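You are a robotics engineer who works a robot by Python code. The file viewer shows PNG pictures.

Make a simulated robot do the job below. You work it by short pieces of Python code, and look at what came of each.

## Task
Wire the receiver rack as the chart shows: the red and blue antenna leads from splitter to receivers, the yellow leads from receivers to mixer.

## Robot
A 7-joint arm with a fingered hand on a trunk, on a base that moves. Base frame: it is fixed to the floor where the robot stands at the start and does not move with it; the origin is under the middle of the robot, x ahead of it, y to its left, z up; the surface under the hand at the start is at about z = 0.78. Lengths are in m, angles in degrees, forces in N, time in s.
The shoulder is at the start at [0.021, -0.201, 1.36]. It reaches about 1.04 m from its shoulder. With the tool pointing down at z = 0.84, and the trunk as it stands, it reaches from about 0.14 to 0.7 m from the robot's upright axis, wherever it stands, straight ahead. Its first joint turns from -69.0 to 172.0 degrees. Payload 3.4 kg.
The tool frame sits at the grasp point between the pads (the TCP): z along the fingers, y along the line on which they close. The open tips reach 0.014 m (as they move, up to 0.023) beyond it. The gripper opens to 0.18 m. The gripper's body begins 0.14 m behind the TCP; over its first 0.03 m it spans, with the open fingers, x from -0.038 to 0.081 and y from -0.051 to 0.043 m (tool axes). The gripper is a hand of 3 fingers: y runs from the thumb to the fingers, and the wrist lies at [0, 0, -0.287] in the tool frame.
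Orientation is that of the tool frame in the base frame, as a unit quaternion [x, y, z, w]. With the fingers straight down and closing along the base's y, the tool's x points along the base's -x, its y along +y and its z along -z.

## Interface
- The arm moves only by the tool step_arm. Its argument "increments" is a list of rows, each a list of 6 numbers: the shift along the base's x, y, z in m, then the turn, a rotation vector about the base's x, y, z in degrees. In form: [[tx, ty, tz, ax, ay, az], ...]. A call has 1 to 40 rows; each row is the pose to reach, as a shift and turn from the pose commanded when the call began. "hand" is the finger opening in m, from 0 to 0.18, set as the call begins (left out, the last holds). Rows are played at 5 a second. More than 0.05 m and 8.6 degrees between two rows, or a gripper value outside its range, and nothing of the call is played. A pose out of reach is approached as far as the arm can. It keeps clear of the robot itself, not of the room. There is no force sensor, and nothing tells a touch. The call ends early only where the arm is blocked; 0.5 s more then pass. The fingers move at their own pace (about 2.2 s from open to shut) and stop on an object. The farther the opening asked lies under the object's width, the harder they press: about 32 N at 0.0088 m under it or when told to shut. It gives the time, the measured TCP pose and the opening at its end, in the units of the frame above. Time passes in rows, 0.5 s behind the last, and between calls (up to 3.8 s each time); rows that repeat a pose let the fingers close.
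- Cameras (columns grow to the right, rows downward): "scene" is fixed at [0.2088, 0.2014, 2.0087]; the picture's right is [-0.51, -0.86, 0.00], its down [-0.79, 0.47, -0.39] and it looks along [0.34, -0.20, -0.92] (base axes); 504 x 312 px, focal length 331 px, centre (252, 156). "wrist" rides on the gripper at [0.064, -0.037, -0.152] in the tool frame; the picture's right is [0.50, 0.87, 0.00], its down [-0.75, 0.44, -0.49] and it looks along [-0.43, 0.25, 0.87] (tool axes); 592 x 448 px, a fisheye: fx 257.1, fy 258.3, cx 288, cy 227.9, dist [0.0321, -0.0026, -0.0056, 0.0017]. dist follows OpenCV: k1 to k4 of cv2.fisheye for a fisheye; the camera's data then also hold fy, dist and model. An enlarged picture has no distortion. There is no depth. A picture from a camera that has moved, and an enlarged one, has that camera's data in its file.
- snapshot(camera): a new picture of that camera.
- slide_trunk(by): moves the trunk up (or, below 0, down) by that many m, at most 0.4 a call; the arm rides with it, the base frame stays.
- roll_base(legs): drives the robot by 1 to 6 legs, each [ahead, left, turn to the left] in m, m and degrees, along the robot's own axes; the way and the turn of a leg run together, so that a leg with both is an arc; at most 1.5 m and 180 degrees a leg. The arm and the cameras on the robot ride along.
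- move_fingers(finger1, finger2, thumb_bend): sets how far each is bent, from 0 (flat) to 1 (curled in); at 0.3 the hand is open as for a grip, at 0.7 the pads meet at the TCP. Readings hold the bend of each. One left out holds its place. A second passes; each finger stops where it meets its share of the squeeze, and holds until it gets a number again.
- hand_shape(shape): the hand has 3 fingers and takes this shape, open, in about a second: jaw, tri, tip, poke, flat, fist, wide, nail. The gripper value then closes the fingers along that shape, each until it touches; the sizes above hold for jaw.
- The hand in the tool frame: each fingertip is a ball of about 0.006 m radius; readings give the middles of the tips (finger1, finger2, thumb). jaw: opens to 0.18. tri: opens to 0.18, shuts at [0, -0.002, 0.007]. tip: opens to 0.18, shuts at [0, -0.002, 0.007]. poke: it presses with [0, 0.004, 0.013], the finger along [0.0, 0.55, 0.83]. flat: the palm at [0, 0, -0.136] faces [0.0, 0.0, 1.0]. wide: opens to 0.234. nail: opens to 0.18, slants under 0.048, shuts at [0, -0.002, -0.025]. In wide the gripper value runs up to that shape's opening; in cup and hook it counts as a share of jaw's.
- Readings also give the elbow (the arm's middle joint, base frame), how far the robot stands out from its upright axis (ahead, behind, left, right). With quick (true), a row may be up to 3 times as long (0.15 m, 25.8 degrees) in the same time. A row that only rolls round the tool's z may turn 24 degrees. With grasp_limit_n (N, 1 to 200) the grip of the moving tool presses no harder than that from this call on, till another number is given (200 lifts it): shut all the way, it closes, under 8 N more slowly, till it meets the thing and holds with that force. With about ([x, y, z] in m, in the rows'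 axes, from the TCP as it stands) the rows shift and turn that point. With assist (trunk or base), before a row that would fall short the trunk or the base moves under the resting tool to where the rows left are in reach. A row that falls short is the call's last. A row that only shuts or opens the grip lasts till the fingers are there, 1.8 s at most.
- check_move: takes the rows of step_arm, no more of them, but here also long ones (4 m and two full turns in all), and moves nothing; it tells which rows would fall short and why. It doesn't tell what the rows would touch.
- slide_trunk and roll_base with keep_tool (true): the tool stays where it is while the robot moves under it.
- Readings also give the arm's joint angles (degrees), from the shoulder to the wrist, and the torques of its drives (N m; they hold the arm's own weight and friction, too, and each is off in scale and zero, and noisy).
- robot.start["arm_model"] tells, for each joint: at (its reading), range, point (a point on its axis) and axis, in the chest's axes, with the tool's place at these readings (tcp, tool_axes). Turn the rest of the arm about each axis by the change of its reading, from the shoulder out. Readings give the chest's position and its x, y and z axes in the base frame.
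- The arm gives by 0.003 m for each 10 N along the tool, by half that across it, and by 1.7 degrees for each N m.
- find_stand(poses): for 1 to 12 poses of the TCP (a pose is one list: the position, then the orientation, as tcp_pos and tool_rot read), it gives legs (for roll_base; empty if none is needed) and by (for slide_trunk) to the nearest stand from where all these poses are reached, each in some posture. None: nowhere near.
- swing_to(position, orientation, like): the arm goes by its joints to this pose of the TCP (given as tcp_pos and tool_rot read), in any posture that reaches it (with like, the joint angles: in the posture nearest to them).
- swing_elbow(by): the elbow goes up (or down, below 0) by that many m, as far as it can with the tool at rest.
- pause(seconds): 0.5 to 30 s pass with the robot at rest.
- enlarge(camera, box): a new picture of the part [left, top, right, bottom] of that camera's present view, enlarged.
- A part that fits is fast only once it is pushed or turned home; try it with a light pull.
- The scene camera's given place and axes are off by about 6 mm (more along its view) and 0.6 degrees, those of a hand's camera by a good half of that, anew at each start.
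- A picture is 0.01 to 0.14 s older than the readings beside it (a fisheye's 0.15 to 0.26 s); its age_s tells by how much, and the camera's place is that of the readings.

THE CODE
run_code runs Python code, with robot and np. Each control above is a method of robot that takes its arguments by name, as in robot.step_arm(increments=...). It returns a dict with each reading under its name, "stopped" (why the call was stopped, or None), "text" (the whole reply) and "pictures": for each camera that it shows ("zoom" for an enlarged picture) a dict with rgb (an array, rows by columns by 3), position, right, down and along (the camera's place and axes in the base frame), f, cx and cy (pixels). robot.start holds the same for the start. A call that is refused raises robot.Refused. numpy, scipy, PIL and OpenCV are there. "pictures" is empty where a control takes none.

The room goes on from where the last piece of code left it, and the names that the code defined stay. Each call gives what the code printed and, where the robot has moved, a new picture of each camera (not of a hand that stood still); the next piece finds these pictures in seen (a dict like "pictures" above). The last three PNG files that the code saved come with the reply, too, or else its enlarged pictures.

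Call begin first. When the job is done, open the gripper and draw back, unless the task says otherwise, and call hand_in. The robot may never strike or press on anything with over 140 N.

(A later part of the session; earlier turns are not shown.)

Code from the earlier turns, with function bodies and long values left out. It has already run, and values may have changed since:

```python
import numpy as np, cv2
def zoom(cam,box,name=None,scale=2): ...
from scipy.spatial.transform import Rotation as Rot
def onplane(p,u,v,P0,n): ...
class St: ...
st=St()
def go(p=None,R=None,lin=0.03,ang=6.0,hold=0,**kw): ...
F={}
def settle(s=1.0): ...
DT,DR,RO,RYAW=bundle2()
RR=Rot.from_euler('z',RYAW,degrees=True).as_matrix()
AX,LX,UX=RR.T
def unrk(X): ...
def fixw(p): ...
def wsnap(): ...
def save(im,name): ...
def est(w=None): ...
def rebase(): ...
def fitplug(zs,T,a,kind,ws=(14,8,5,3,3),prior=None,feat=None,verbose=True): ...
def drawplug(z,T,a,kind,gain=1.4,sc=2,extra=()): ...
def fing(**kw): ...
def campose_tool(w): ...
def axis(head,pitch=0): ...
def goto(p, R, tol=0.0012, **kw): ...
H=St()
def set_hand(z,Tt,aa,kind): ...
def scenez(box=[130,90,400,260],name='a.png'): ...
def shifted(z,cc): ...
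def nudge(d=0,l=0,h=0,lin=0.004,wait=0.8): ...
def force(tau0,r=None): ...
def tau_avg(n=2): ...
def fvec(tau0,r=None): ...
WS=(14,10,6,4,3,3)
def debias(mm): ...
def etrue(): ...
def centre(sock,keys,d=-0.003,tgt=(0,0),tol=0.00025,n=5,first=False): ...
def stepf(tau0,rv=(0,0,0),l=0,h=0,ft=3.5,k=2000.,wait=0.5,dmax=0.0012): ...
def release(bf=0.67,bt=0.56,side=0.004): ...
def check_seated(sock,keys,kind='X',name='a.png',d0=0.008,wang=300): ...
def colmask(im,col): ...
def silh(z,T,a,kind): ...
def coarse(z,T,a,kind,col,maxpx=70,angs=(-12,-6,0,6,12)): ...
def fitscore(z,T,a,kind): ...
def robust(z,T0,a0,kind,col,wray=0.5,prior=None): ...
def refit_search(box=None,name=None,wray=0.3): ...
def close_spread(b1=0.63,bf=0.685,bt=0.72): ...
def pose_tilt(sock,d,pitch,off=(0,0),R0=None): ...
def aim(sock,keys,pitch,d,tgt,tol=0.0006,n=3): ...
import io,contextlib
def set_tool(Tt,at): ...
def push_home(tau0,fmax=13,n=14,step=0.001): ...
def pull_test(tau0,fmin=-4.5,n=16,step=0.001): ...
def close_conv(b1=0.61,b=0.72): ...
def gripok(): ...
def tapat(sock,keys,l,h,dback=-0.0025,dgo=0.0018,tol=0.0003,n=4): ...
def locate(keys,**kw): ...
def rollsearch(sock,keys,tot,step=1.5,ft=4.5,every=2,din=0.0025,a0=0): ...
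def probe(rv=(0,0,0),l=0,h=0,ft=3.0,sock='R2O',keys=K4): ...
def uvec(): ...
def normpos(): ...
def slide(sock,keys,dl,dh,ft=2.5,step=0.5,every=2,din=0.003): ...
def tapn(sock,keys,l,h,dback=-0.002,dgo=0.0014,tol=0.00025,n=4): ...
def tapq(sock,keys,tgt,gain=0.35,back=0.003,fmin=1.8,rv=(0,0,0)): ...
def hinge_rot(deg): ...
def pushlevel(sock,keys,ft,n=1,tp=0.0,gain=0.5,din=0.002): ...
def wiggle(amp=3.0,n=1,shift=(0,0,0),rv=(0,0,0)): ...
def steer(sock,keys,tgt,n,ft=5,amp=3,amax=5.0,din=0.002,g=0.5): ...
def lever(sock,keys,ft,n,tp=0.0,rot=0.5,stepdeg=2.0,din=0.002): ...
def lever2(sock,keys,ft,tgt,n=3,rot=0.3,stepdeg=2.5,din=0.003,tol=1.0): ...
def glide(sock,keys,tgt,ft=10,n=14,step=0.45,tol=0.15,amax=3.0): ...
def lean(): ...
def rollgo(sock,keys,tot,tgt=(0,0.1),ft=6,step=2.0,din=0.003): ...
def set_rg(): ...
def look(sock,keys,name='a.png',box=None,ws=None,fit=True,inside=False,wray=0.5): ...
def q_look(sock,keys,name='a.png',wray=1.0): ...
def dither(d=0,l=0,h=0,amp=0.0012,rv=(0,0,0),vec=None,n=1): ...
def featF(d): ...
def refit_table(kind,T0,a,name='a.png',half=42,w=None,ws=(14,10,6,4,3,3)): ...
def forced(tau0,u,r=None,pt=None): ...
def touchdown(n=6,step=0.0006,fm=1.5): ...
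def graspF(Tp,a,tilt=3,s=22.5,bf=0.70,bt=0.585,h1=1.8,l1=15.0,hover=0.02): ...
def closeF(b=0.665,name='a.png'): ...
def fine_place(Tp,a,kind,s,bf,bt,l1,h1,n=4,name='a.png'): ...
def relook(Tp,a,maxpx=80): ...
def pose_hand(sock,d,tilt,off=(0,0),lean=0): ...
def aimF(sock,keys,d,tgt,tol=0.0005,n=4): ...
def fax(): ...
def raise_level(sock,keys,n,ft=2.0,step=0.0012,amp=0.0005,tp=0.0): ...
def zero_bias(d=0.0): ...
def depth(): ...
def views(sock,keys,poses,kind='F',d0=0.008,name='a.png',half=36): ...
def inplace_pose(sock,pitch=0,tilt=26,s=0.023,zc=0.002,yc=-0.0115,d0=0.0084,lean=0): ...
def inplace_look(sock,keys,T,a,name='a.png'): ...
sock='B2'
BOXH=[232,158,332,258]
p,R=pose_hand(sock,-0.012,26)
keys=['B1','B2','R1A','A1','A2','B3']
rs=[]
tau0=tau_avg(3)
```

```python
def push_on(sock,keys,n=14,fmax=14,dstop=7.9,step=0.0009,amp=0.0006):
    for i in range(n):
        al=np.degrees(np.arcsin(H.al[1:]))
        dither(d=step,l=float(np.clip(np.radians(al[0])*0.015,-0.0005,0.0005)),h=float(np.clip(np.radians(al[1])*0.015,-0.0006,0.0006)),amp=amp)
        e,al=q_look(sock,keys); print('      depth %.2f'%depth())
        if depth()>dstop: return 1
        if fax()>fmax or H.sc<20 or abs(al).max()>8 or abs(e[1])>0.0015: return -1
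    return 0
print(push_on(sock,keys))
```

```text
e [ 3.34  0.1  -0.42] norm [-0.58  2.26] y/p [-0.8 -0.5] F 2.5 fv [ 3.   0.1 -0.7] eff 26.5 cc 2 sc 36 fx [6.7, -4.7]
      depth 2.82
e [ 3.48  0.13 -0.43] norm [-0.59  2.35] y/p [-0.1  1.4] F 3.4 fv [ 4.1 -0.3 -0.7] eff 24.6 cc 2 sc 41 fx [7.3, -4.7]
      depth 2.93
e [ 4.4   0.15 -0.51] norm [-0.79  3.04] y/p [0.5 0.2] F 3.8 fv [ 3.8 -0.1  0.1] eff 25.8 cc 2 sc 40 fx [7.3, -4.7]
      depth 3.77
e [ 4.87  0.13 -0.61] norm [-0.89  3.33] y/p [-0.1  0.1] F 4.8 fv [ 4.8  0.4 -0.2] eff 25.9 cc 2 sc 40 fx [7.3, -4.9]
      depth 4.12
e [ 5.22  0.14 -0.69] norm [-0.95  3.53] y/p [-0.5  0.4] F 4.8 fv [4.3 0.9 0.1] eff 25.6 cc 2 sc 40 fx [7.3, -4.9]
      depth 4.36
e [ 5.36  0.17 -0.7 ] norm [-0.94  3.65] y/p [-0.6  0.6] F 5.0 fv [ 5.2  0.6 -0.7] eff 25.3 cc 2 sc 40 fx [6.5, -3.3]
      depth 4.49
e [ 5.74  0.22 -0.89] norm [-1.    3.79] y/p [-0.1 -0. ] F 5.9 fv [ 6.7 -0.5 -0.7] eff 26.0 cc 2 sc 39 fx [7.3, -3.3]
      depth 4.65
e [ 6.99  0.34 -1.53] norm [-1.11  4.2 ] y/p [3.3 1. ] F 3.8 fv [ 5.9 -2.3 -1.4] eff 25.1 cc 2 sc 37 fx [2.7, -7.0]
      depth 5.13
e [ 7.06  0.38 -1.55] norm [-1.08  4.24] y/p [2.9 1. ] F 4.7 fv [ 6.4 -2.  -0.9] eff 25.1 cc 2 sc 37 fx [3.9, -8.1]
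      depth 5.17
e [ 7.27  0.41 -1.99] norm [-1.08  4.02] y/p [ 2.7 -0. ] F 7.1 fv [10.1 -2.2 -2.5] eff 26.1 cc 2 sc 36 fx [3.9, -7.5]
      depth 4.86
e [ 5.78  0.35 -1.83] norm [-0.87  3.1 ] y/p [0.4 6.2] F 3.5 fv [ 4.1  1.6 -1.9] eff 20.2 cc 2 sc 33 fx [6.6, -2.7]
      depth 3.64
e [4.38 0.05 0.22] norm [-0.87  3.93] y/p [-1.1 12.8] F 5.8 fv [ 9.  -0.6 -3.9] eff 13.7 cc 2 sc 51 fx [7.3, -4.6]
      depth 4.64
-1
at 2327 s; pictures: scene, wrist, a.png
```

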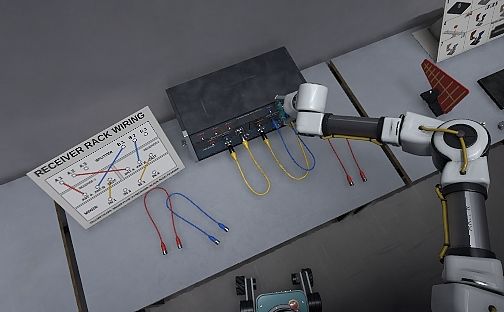

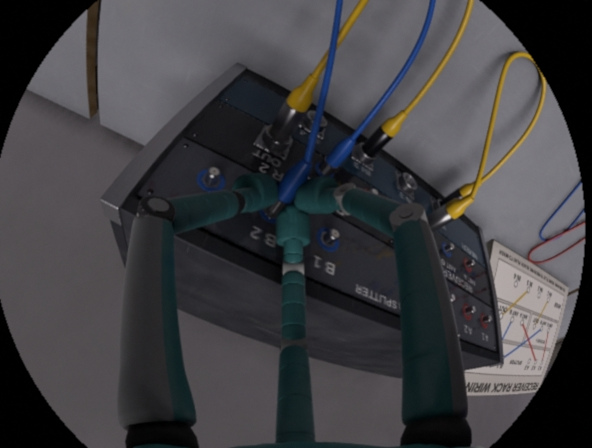

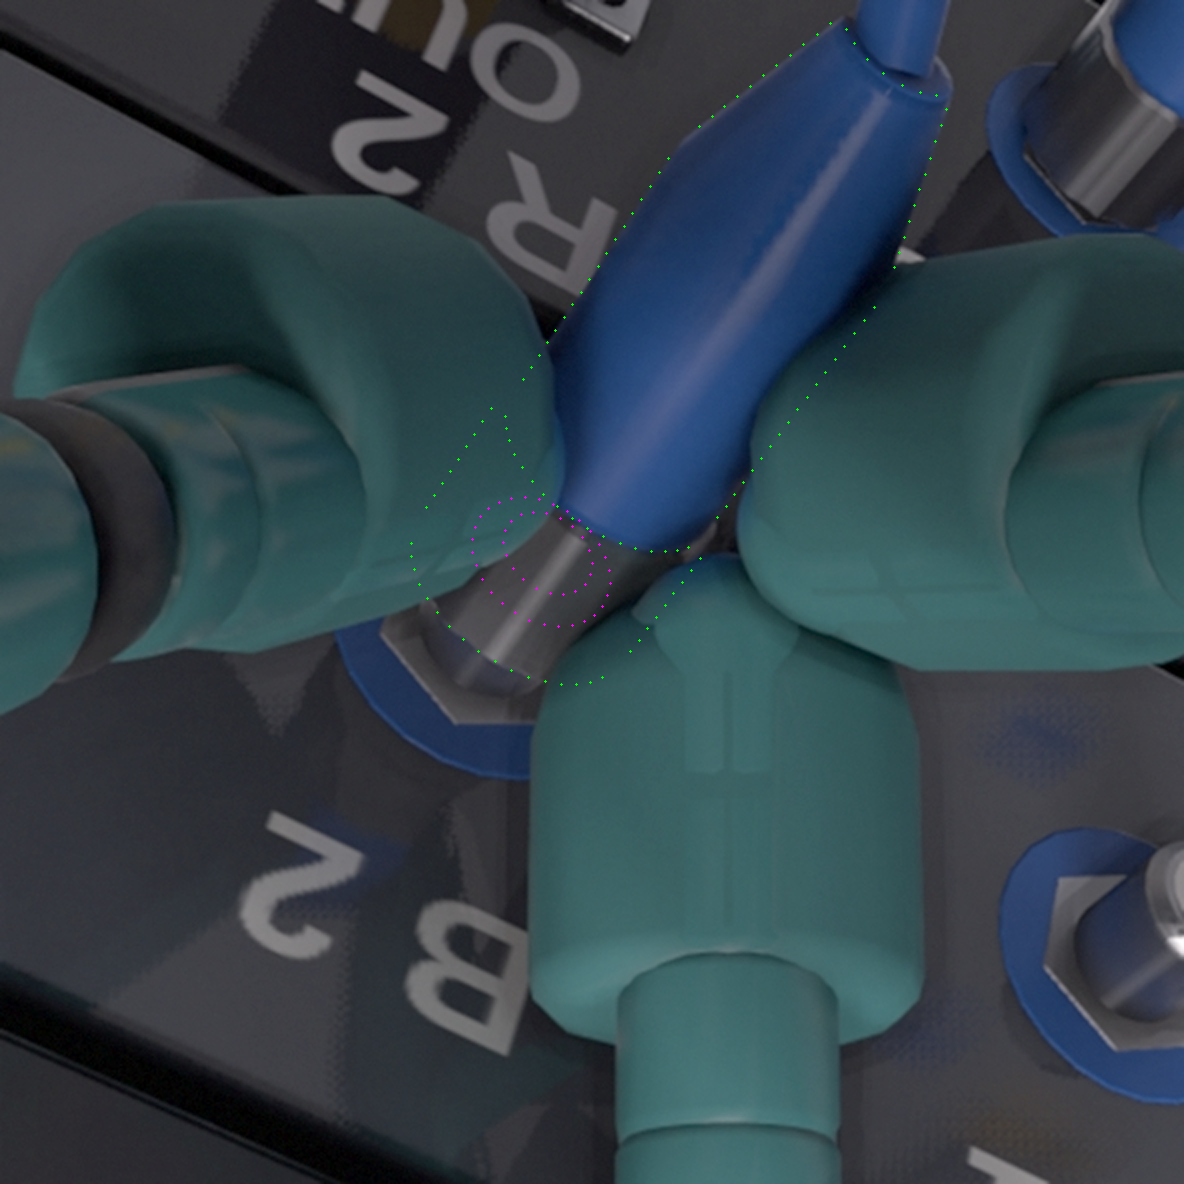

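```python
H.rg=None
nudge(d=-0.0015,h=0.0008); e,al=q_look(sock,keys,None); print(depth())
nudge(d=-0.0007,h=0.0006); e,al=q_look(sock,keys,None); print(depth())
fing(thumb_bend=0.585); settle(0.5)
e,al=q_look(sock,keys); print(depth())
```

```text
e [4.65 0.1  0.01] norm [-0.87  3.97] y/p [-0.5 12.5] F 6.3 fv [ 6.3 -0.1  0. ] eff 13.6 cc 2 sc 49 fx [5.8, -4.7]
4.663377468078987
e [ 4.63 -0.01 -0.02] norm [-1.02  3.86] y/p [-0.2 12.5] F 1.6 fv [ 3.8 -1.1 -2.4] eff 13.8 cc 2 sc 55 fx [6.0, -5.6]
4.6027527981760255
bend [0.7, 0.7, 0.58] gap 0.0211 tips [[5.6, 1.9, 7.4], [-4.9, 2.4, 10.1], [-0.5, -33.0, 8.0]]
e [ 4.26 -0.16  0.33] norm [-1.06  3.92] y/p [ 0.5 12.5] F 6.7 fv [ 6.7  0.5 -0.3] eff 13.6 cc 0 sc 64 fx [6.5, -4.3]
4.658681778269628
at 2332 s; pictures: scene, wrist, a.png
```

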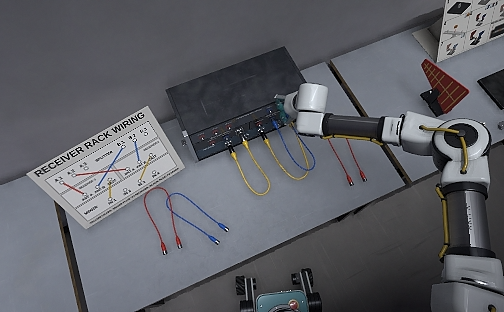

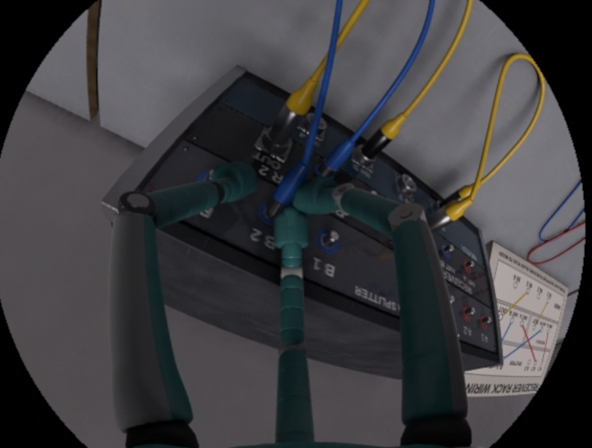

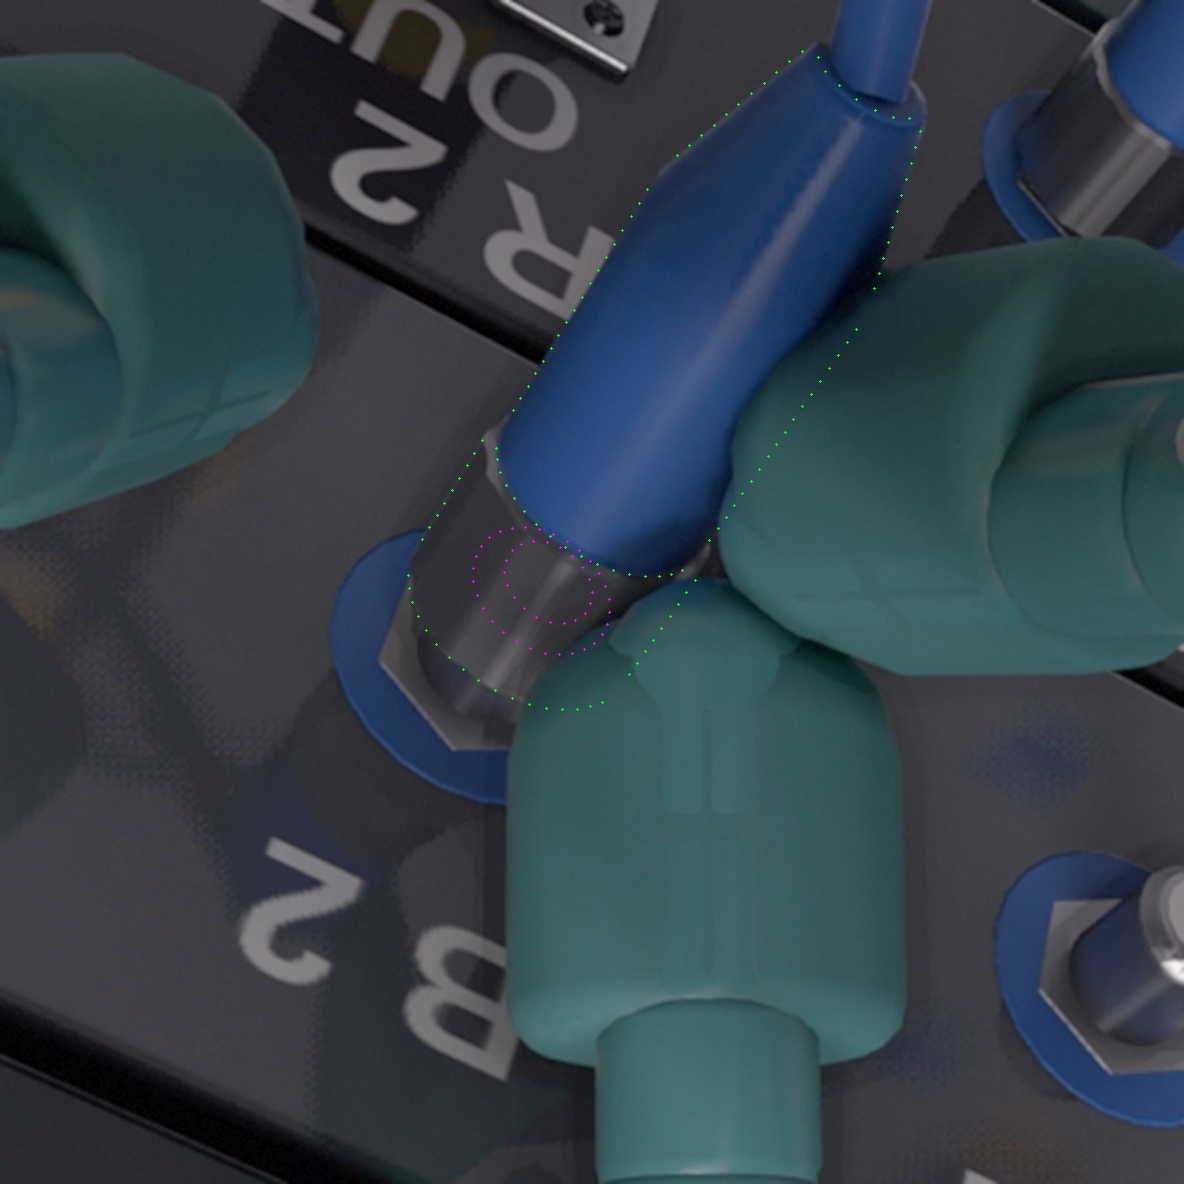

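```python
p_slip=st.p.copy(); print('TCP (d,l,h) rel B2',((unrk(est()[0])-unrk(F['B2']))*1000).round(1))
for i in range(4):
    nudge(d=-0.002,l=0.001); print(fvec(tau0).round(1),round(force(tau0),1),st.r['fingertips'][:2])
nudge(d=-0.004,l=0.002)
tz=st.R.apply([0,0,1]); go(st.p-tz*0.03-AX*0.01,lin=0.008); go(st.p-tz*0.02-AX*0.02,lin=0.015); settle(0.8)
w1=wsnap(); print(fvec(tau0).round(1))
z=zoom('wrist',[60,130,380,400]); save(z['rgb'],'a.png')
scenez([225,70,335,140],'c.png')
```

```text
TCP (d,l,h) rel B2 [-17.7   6.8  13.6]
[ 0.5 -1.2 -2.2] -1.7 [[0.0072, 0.0033, 0.0063], [-0.0039, -0.0004, 0.0099]]
[ 0.7 -0.2 -0.8] 0.0 [[0.0061, 0.003, 0.0071], [-0.0057, 0.0036, 0.008]]
[-0.1 -0.  -0.1] -0.2 [[0.0061, 0.003, 0.0071], [-0.0057, 0.0036, 0.008]]
[ 0.4 -0.1 -0.8] -0.2 [[0.0061, 0.003, 0.0071], [-0.0057, 0.0036, 0.008]]
[-0.1 -0.1 -0. ]
at 2343 s; pictures: scene, wrist, a.png, c.png
```

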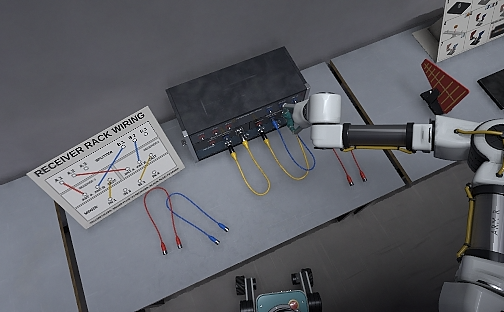

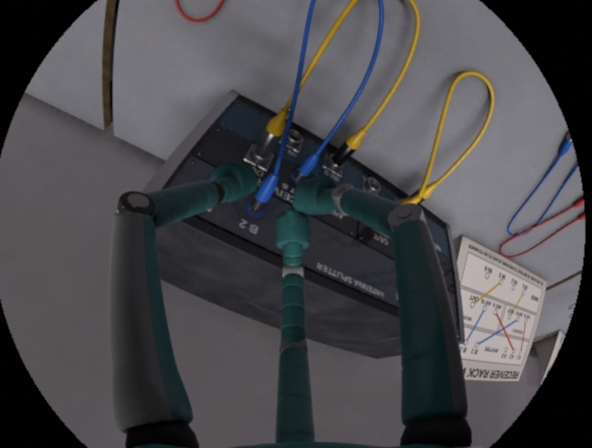

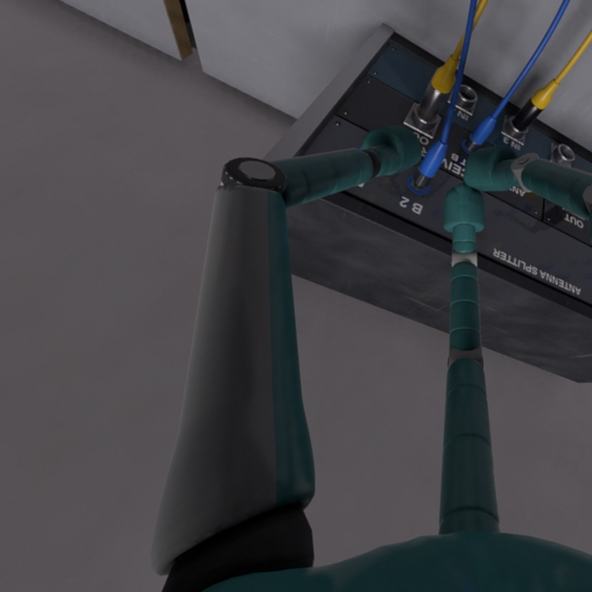

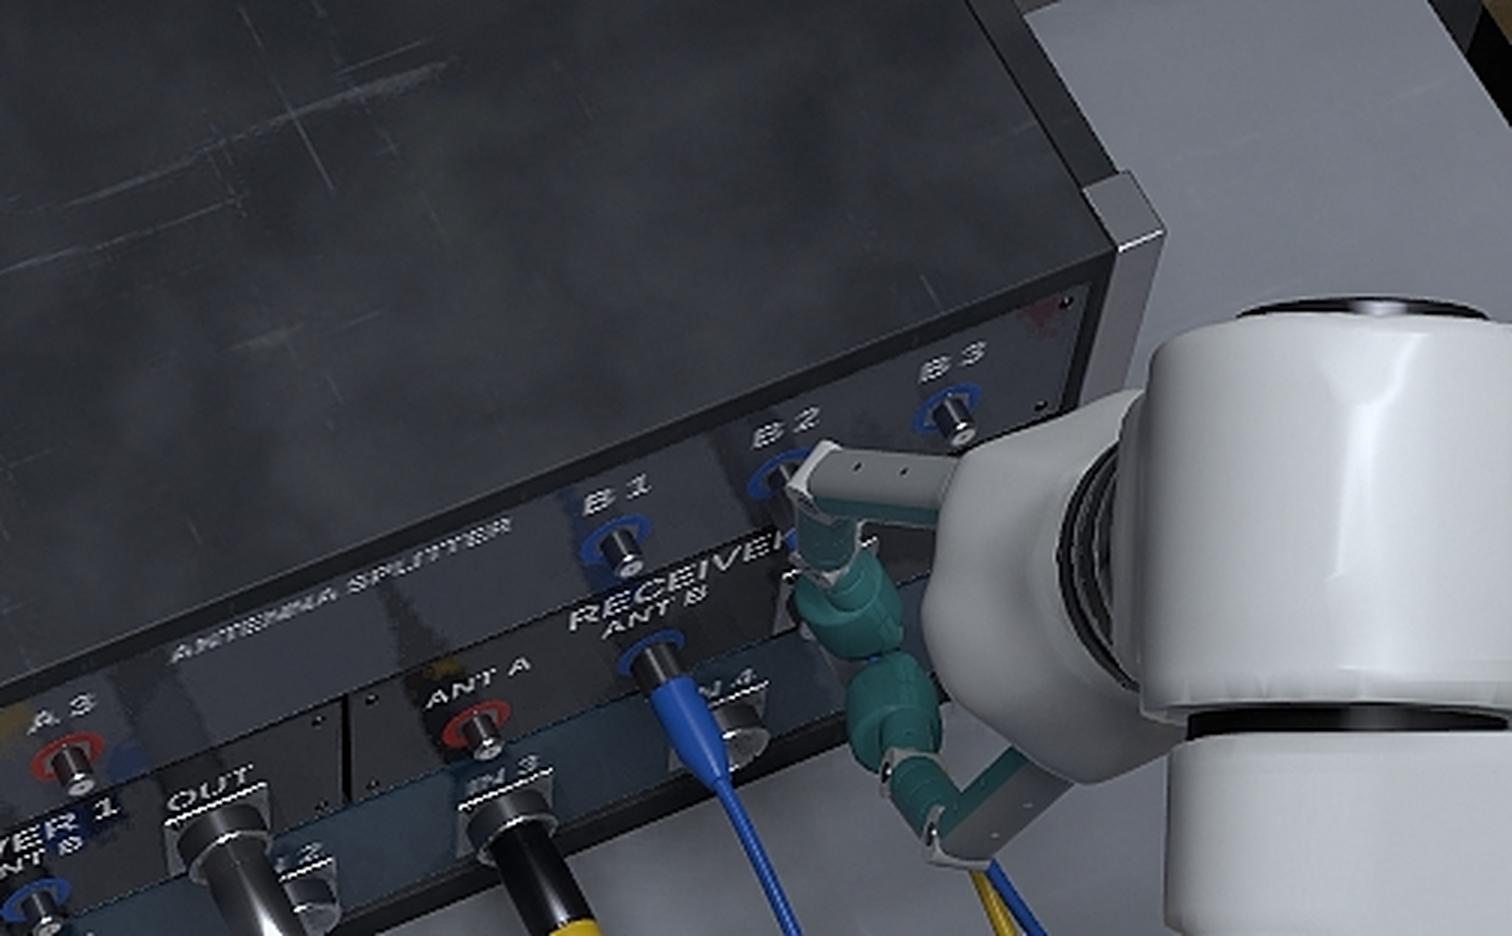

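```python
w=wsnap(); z=zoom('wrist',[285,120,435,270]); save(cv2.resize(z['rgb'],None,fx=2,fy=2,interpolation=cv2.INTER_CUBIC),'a.png'); print(z['rgb'].shape)
zf=z
```

```text
(592, 592, 3)
at 2343 s; pictures: a.png
```

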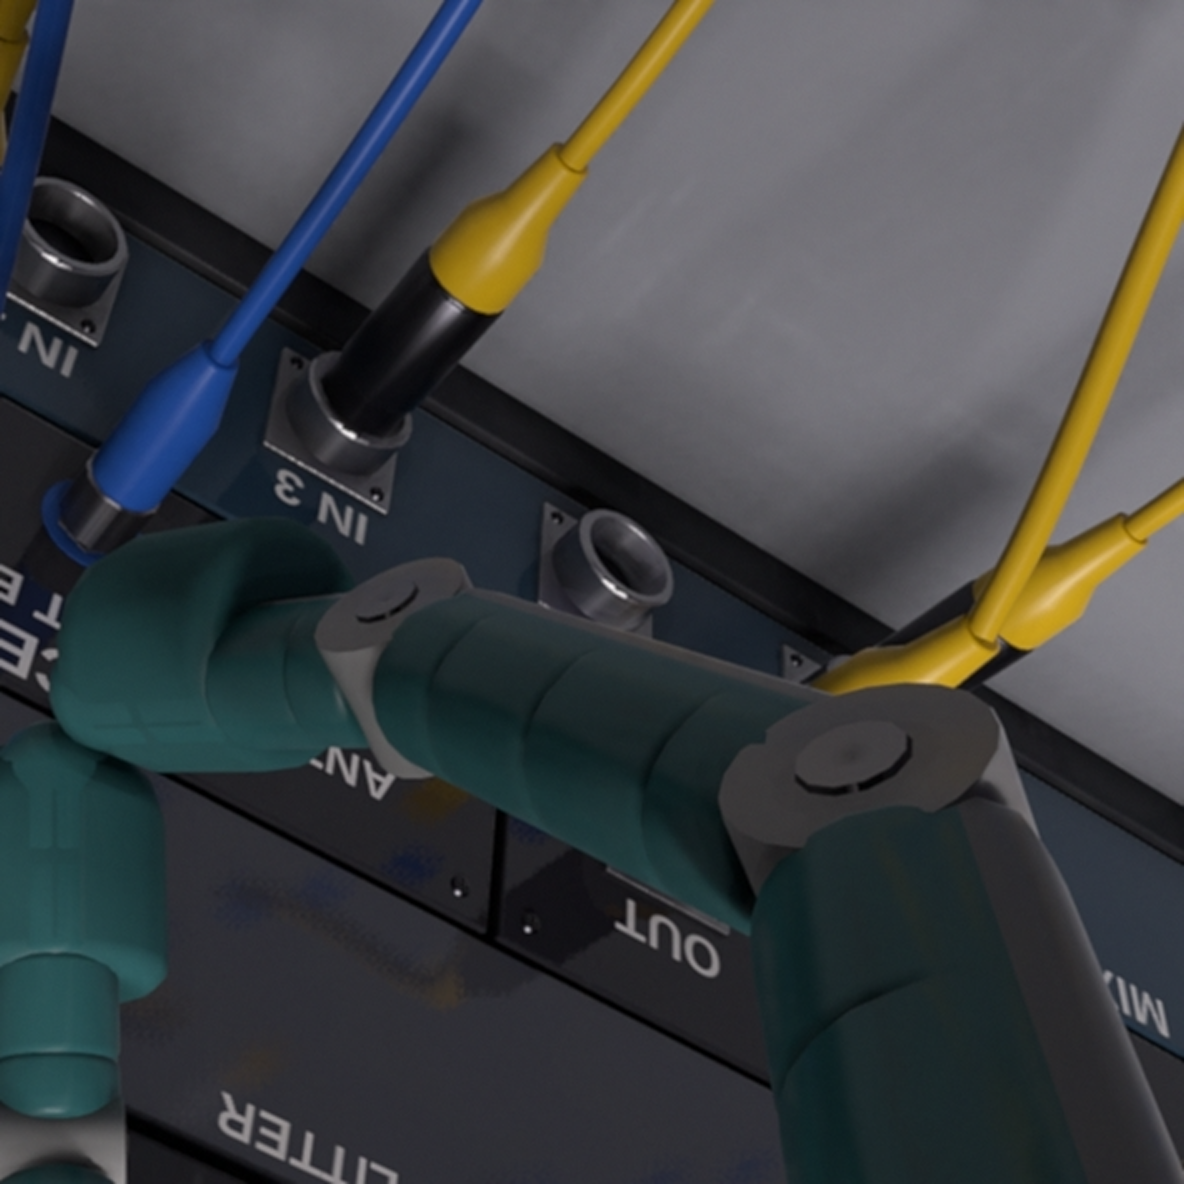

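```python
z=fixw(zf); p,R=campose_tool(z)
u1=np.array([0.866,0.5,0]); n1=np.array([0.5,-0.866,0])
def prof(u,v,off):
    X=onplane(z,u/2,v/2,p+R.apply(n1*off),R.apply(n1)); x=R.inv().apply(X-p); return np.array([x@u1,x[2]])*1000
for nm,(u,v),off in [('j1 pin',(388,602),0.008),('j1 outer',(465,572),0.007),('j2 pin',(853,757),0.009),('j2 outer',(1000,730),0.008),('cap outer',(300,525),0.005),('cap outer0',(300,525),0.0)]:
    q=prof(u,v,off); x=-q[0]*0.866; 
    print(nm,q.round(1),[(t,round(float((-x+off*500)*np.cos(np.radians(t))+q[1]*np.sin(np.radians(t))),1),round(float(-x*np.sin(np.radians(t))-q[1]*np.cos(np.radians(t))),1)) for t in (26,32,38,45)])
```

```text
j1 pin [ 33.9 -20.6] [(26, 21.0, 31.3), (32, 17.4, 33.0), (38, 13.6, 34.3), (45, 9.1, 35.3)]
j1 outer [ 40.1 -20. ] [(26, 25.6, 33.2), (32, 21.8, 35.3), (38, 17.8, 37.1), (45, 12.9, 38.7)]
j2 pin [ 51.  -67.8] [(26, 14.0, 80.2), (32, 5.4, 80.9), (38, -3.4, 80.6), (45, -13.5, 79.1)]
j2 outer [ 57.4 -69.5] [(26, 17.8, 84.2), (32, 8.7, 85.3), (38, -0.5, 85.3), (45, -11.2, 84.3)]
cap outer [29.9 12.4] [(26, 30.9, 0.2), (32, 30.6, 3.2), (38, 30.0, 6.2), (45, 28.8, 9.6)]
cap outer0 [29.5 26. ] [(26, 34.4, -12.2), (32, 35.5, -8.5), (38, 36.2, -4.7), (45, 36.5, -0.3)]
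at 2343 s; pictures: none, as the robot has not moved
```

```python
def inplace_look(sock,keys,T,a,name='a.png',wd=0.3):
    cc=locate(keys) if False else None
    with contextlib.redirect_stdout(io.StringIO()): cc=locate(keys)
    z=shifted(fixw(zoom('wrist',BOXH)),cc); d0=(T-F[sock])@AX; T0=F[sock]+AX*d0
    Tt,aa=fitplug([z],T,a,'F',ws=(30,20)+WS,verbose=False,prior=lambda T,a_:list((RR.T@(T-a_*d0*0.5-(T0-AX*d0*0.5)))*1000*[wd,3,6])+[(a_[2]-a[2])*20])
    set_hand(z,Tt,aa,'F'); H.z=z; H.e=unrk(Tt)-unrk(F[sock]); H.al=RR.T@aa; H.bias=0; H.sc=fitscore(z,Tt,aa,'F')
    C=H.Tt-H.at*H.Tt[0]/H.at[0]; G=np.array([0,0,0.0075]); sg=(H.Tt-G)@H.at; Q=H.Tt-H.at*sg
    print('  e',(H.e*1000).round(2),'y/p',np.degrees(H.al[1:]).round(1),'axis at tool x=0: y,z',(C[1:]*1000).round(1),'s %.1f'%(sg*1000),'sc %.0f'%H.sc,'cc',H.loc.count(':'))
    if name: save(drawplug(z,Tt,aa,'F'),name)
    return Tt,aa,C
BOXH=[228,155,332,259]
p,R,T,a=inplace_pose(sock,12.5,tilt=28,s=0.033,zc=0.008,yc=-0.014,d0=0.0046)
tz=R.apply([0,0,1]); go(p-tz*0.03,R,lin=0.01); goto(p-tz*0.004,R,lin=0.006); rebase()
Tt,aa,C=inplace_look(sock,keys,T,a); print(st.r['fingertips'])
```

```text
e [3.77 0.01 0.43] y/p [ 0.5 12.2] axis at tool x=0: y,z [-15.7  10.1] s 32.5 sc 97 cc 1
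[[0.0061, 0.003, 0.0071], [-0.0057, 0.0036, 0.008], [-0.0005, -0.033, 0.008]]
at 2347 s; pictures: scene, wrist, a.png
```

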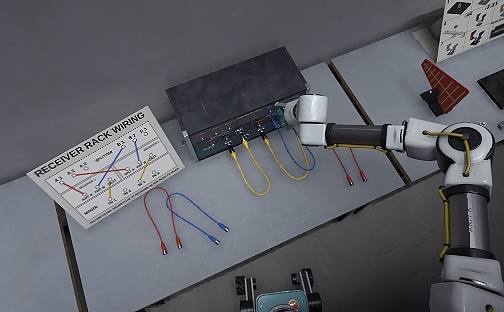

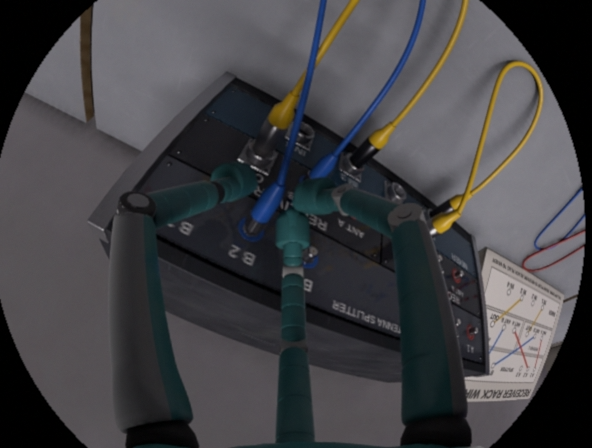

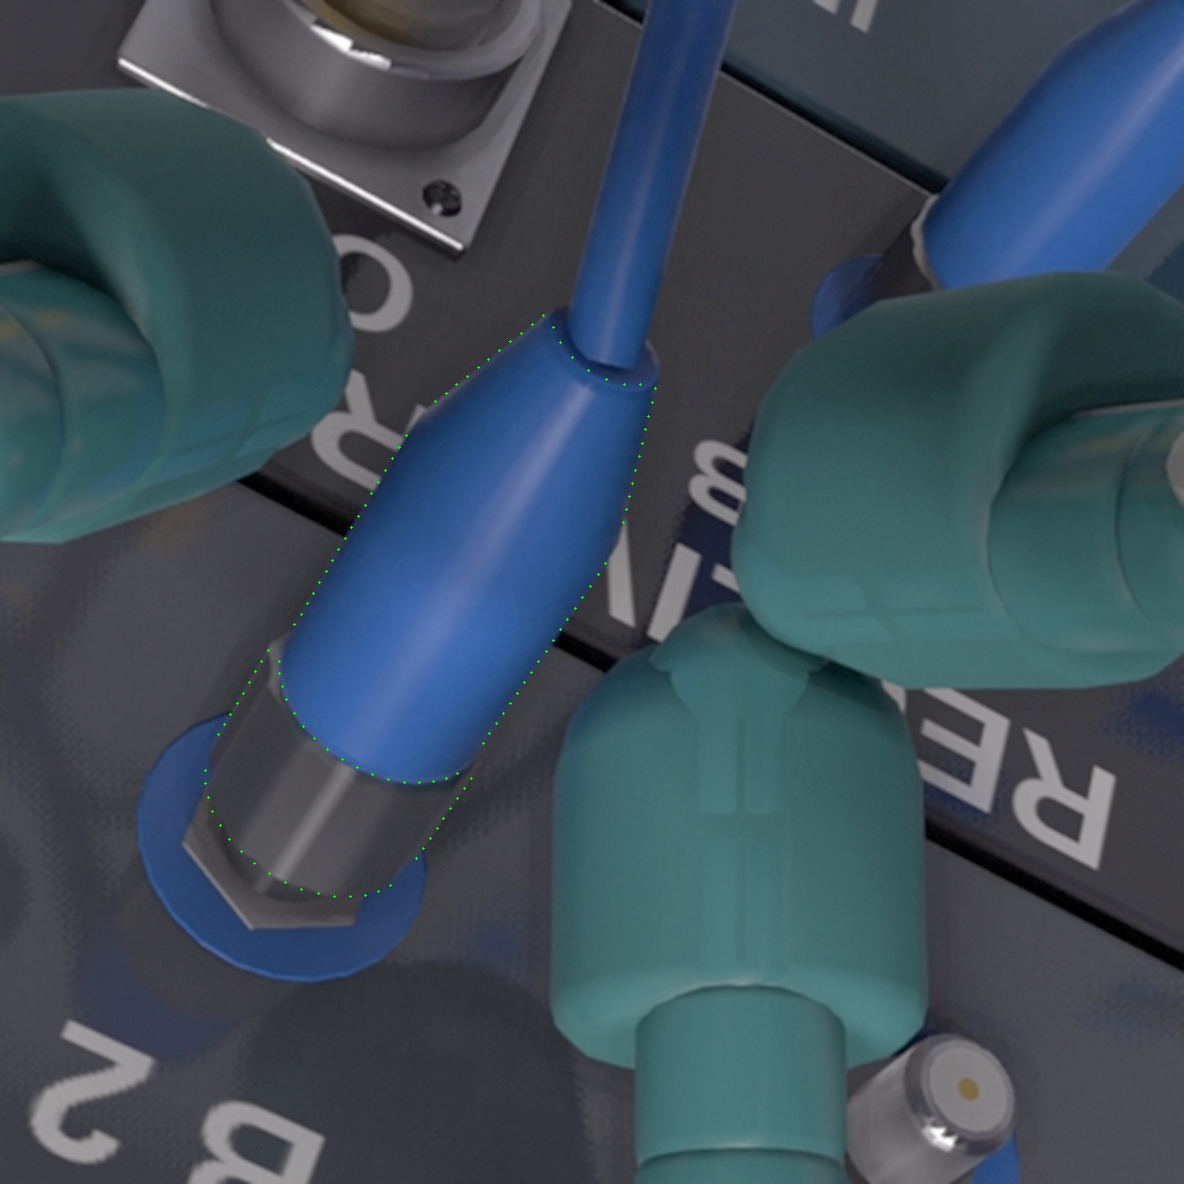

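```python
def adj_inplace(C,y=-0.008,z=0.008,ds=0.0,dyaw=0.0):
    v=np.array([0,C[1]-y,C[2]-z])-H.at*ds
    G=st.p+st.R.apply([0,y,z]); dR=Rot.from_euler('z',dyaw,degrees=True)
    goto(G+dR.apply(st.p-G)+st.R.apply(v),dR*st.R,lin=0.002,ang=2)
adj_inplace(C,y=-0.0115,ds=0.001,dyaw=3); Tt,aa,C=inplace_look(sock,keys,Tt,aa)
adj_inplace(C,y=-0.0085); Tt,aa,C=inplace_look(sock,keys,Tt,aa)
tau0=tau_avg(3); print(st.r['fingertips'])
```

```text
e [ 3.75 -0.14  0.55] y/p [ 0.5 12.3] axis at tool x=0: y,z [-11.1   8.9] s 33.5 sc 86 cc 1
  e [ 3.79 -0.17  0.45] y/p [ 2.  11.8] axis at tool x=0: y,z [-9.8  8.7] s 33.6 sc 79 cc 1
[[0.0061, 0.003, 0.0071], [-0.0049, 0.0038, 0.0068], [-0.0005, -0.033, 0.008]]
at 2352 s; pictures: scene, wrist, a.png
```

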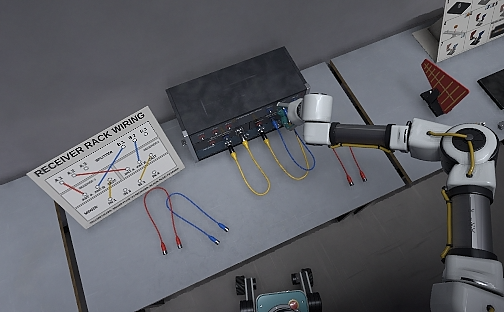

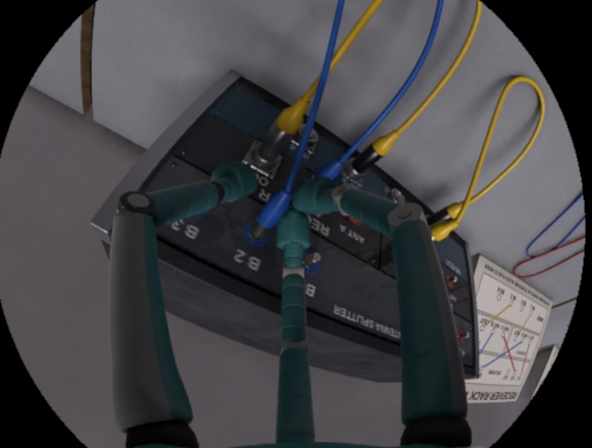

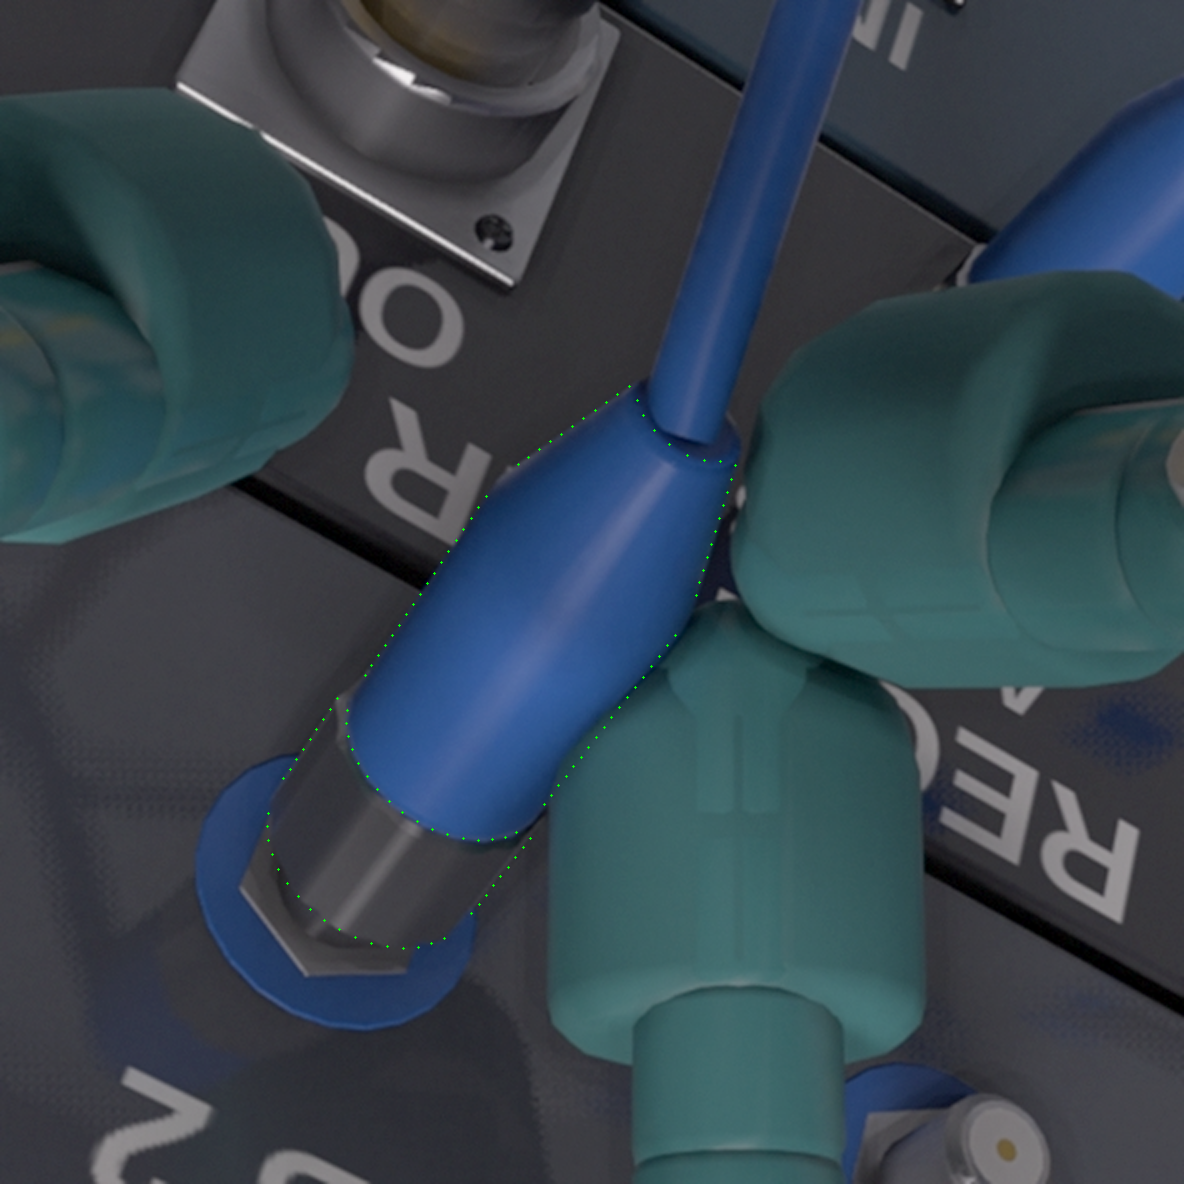

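```python
fing(thumb_bend=0.63); Tt,aa,C=inplace_look(sock,keys,Tt,aa,None)
fing(thumb_bend=0.66); settle(0.5); Tt,aa,C=inplace_look(sock,keys,Tt,aa); print(fvec(tau0).round(1),st.r['fingertips'])
```

```text
bend [0.7, 0.7, 0.63] gap 0.0117 tips [[6.1, 3.0, 7.1], [-4.9, 3.8, 6.8], [0.7, -23.2, 8.1]]
  e [ 3.74 -0.16  0.47] y/p [ 2.3 11.6] axis at tool x=0: y,z [-9.7  8.5] s 33.6 sc 75 cc 1
bend [0.7, 0.7, 0.65] gap 0.0055 tips [[6.1, 3.0, 7.1], [-6.8, 4.0, 7.8], [0.4, -17.5, 7.6]]
  e [7.15 0.2  0.58] y/p [-1.4 17.1] axis at tool x=0: y,z [-7.7 12.8] s 37.4 sc 18 cc 1
[ 1.5 -0.6  0.1] [[0.0057, 0.0014, 0.0064], [-0.0068, 0.004, 0.0078], [0.0004, -0.0175, 0.0076]]
at 2355 s; pictures: scene, wrist, a.png
```

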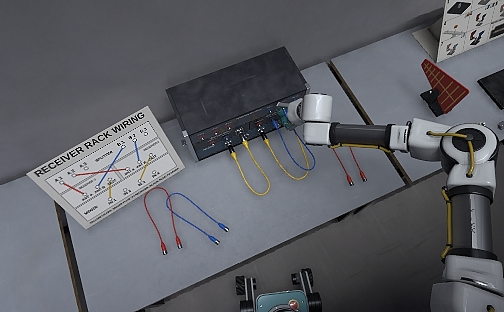

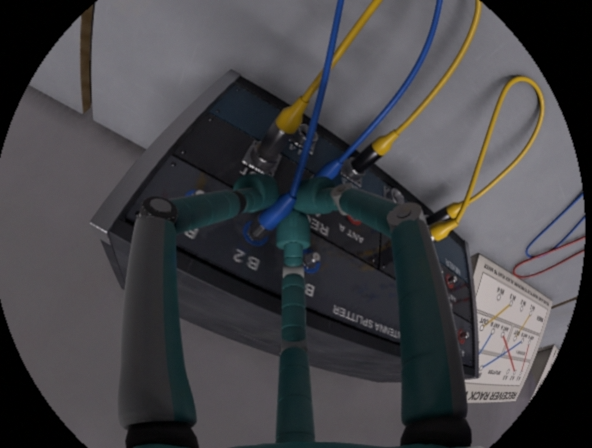

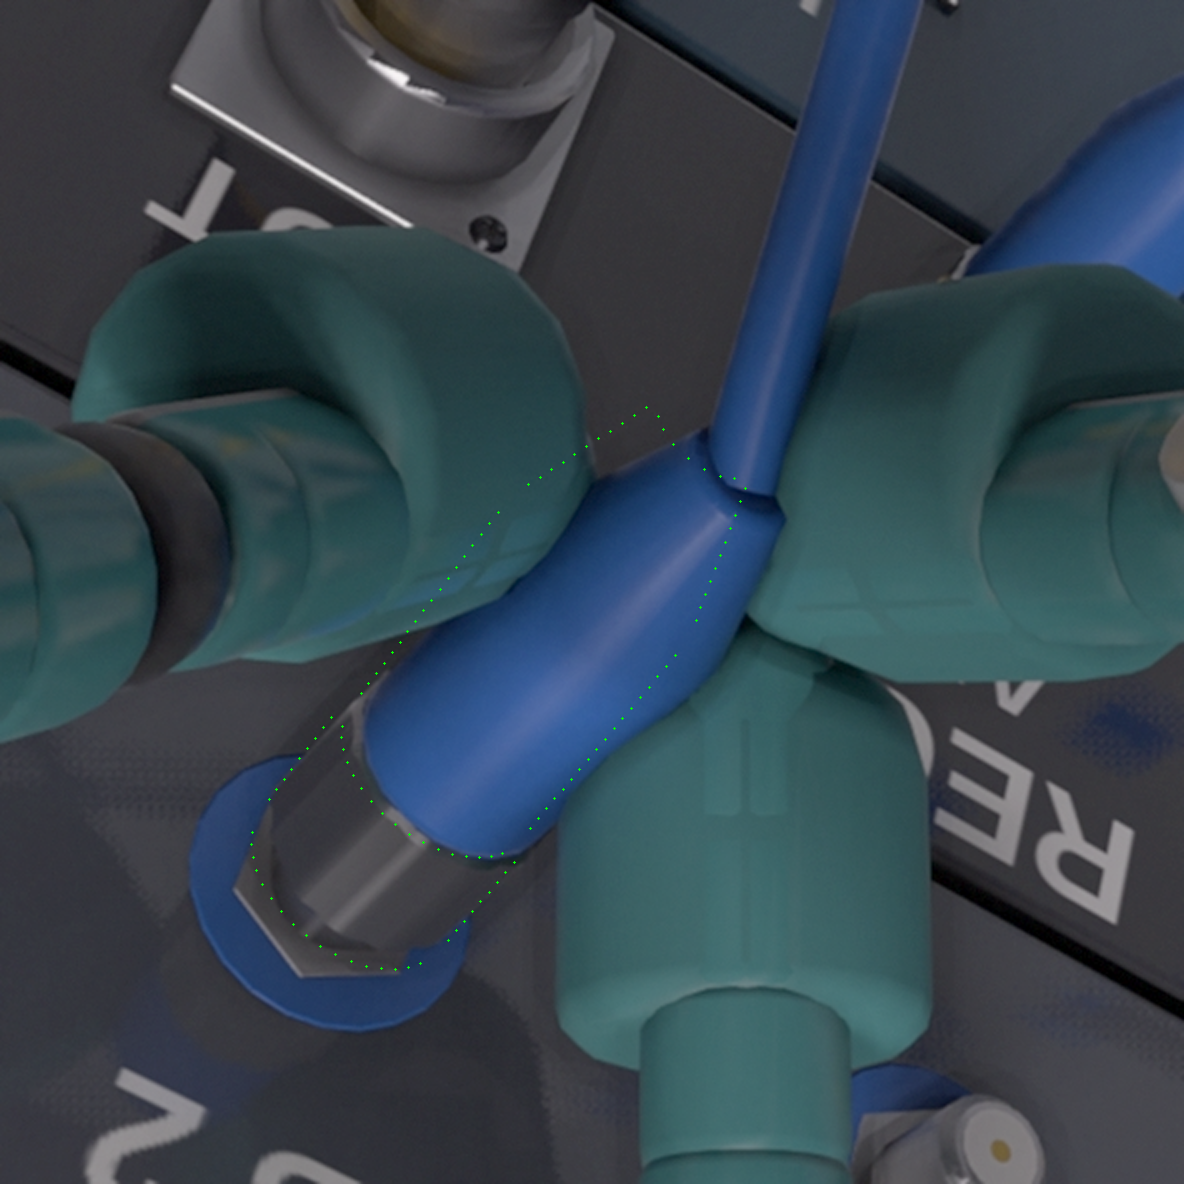

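```python
def onpost_fit(z,sock,d0,al0,spread=5,piv=0.5):
    best=None; ok=[]
    for dy,dp in [(0,0),(-1,0),(1,0),(0,1),(0,-1),(-1,1),(-1,-1),(1,1),(1,-1),(-2,0),(0,-2)]:
        a=axis(RYAW+al0[0]+dy*spread,al0[1]+dp*spread); T=F[sock]+AX*d0*(1-piv)+a*d0*piv
        pr=lambda T,a_:list((RR.T@(T-a_*d0*piv-(F[sock]+AX*d0*(1-piv))))*1000*[0.5,4,8])
        try: Tt,aa=fitplug([z],T,a,'F',ws=(20,)+WS,verbose=False,prior=pr)
        except Exception: continue
        s=fitscore(z,Tt,aa,'F')
        if best is None or s>best[0]: best=(s,Tt,aa)
        if s>48: break
    return best
def plook(sock,keys,name='a.png',spread=4):
    with contextlib.redirect_stdout(io.StringIO()): cc=locate(keys)
    z=shifted(fixw(zoom('wrist',BOXH)),cc)
    s,Tt,aa=onpost_fit(z,sock,H.e[0],np.degrees(np.arcsin(H.al[1:])),spread)
    set_hand(z,Tt,aa,'F'); H.z=z; H.e=unrk(Tt)-unrk(F[sock]); H.al=RR.T@aa; H.bias=0; H.sc=s
    C=H.Tt-H.at*H.Tt[0]/H.at[0]; G=np.array([0,0,0.0075]); sg=(H.Tt-G)@H.at; H.C=C; H.s=sg
    print('e',(H.e*1000).round(2),'dep %.2f'%depth(),'y/p',np.degrees(H.al[1:]).round(1),'yz',(C[1:]*1000).round(1),'s %.1f'%(sg*1000),'sc %.0f'%s,'cc',H.loc.count(':'),'F %.1f'%force(tau0),fvec(tau0).round(1),'fx',[round(f[0]*1000,1) for f in st.r['fingertips']],'tcp d %.1f'%((est()[0]-F[sock])@AX*1000))
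    if name: save(drawplug(z,Tt,aa,'F'),name)
    return H.e,np.degrees(np.arcsin(H.al[1:]))
H.e=np.array([0.004,0,0]); H.al=RR.T@axis(RYAW-3,10)
plook(sock,keys)
```

```text
e [ 3.63 -0.08  0.35] dep 4.18 y/p [-3.8 10.1] yz [-6.5  7.7] s 34.6 sc 45 cc 1 F 1.2 [ 1.5 -0.6  0.1] fx [5.7, -6.8, 0.4] tcp d -33.7
at 2355 s; pictures: a.png
```

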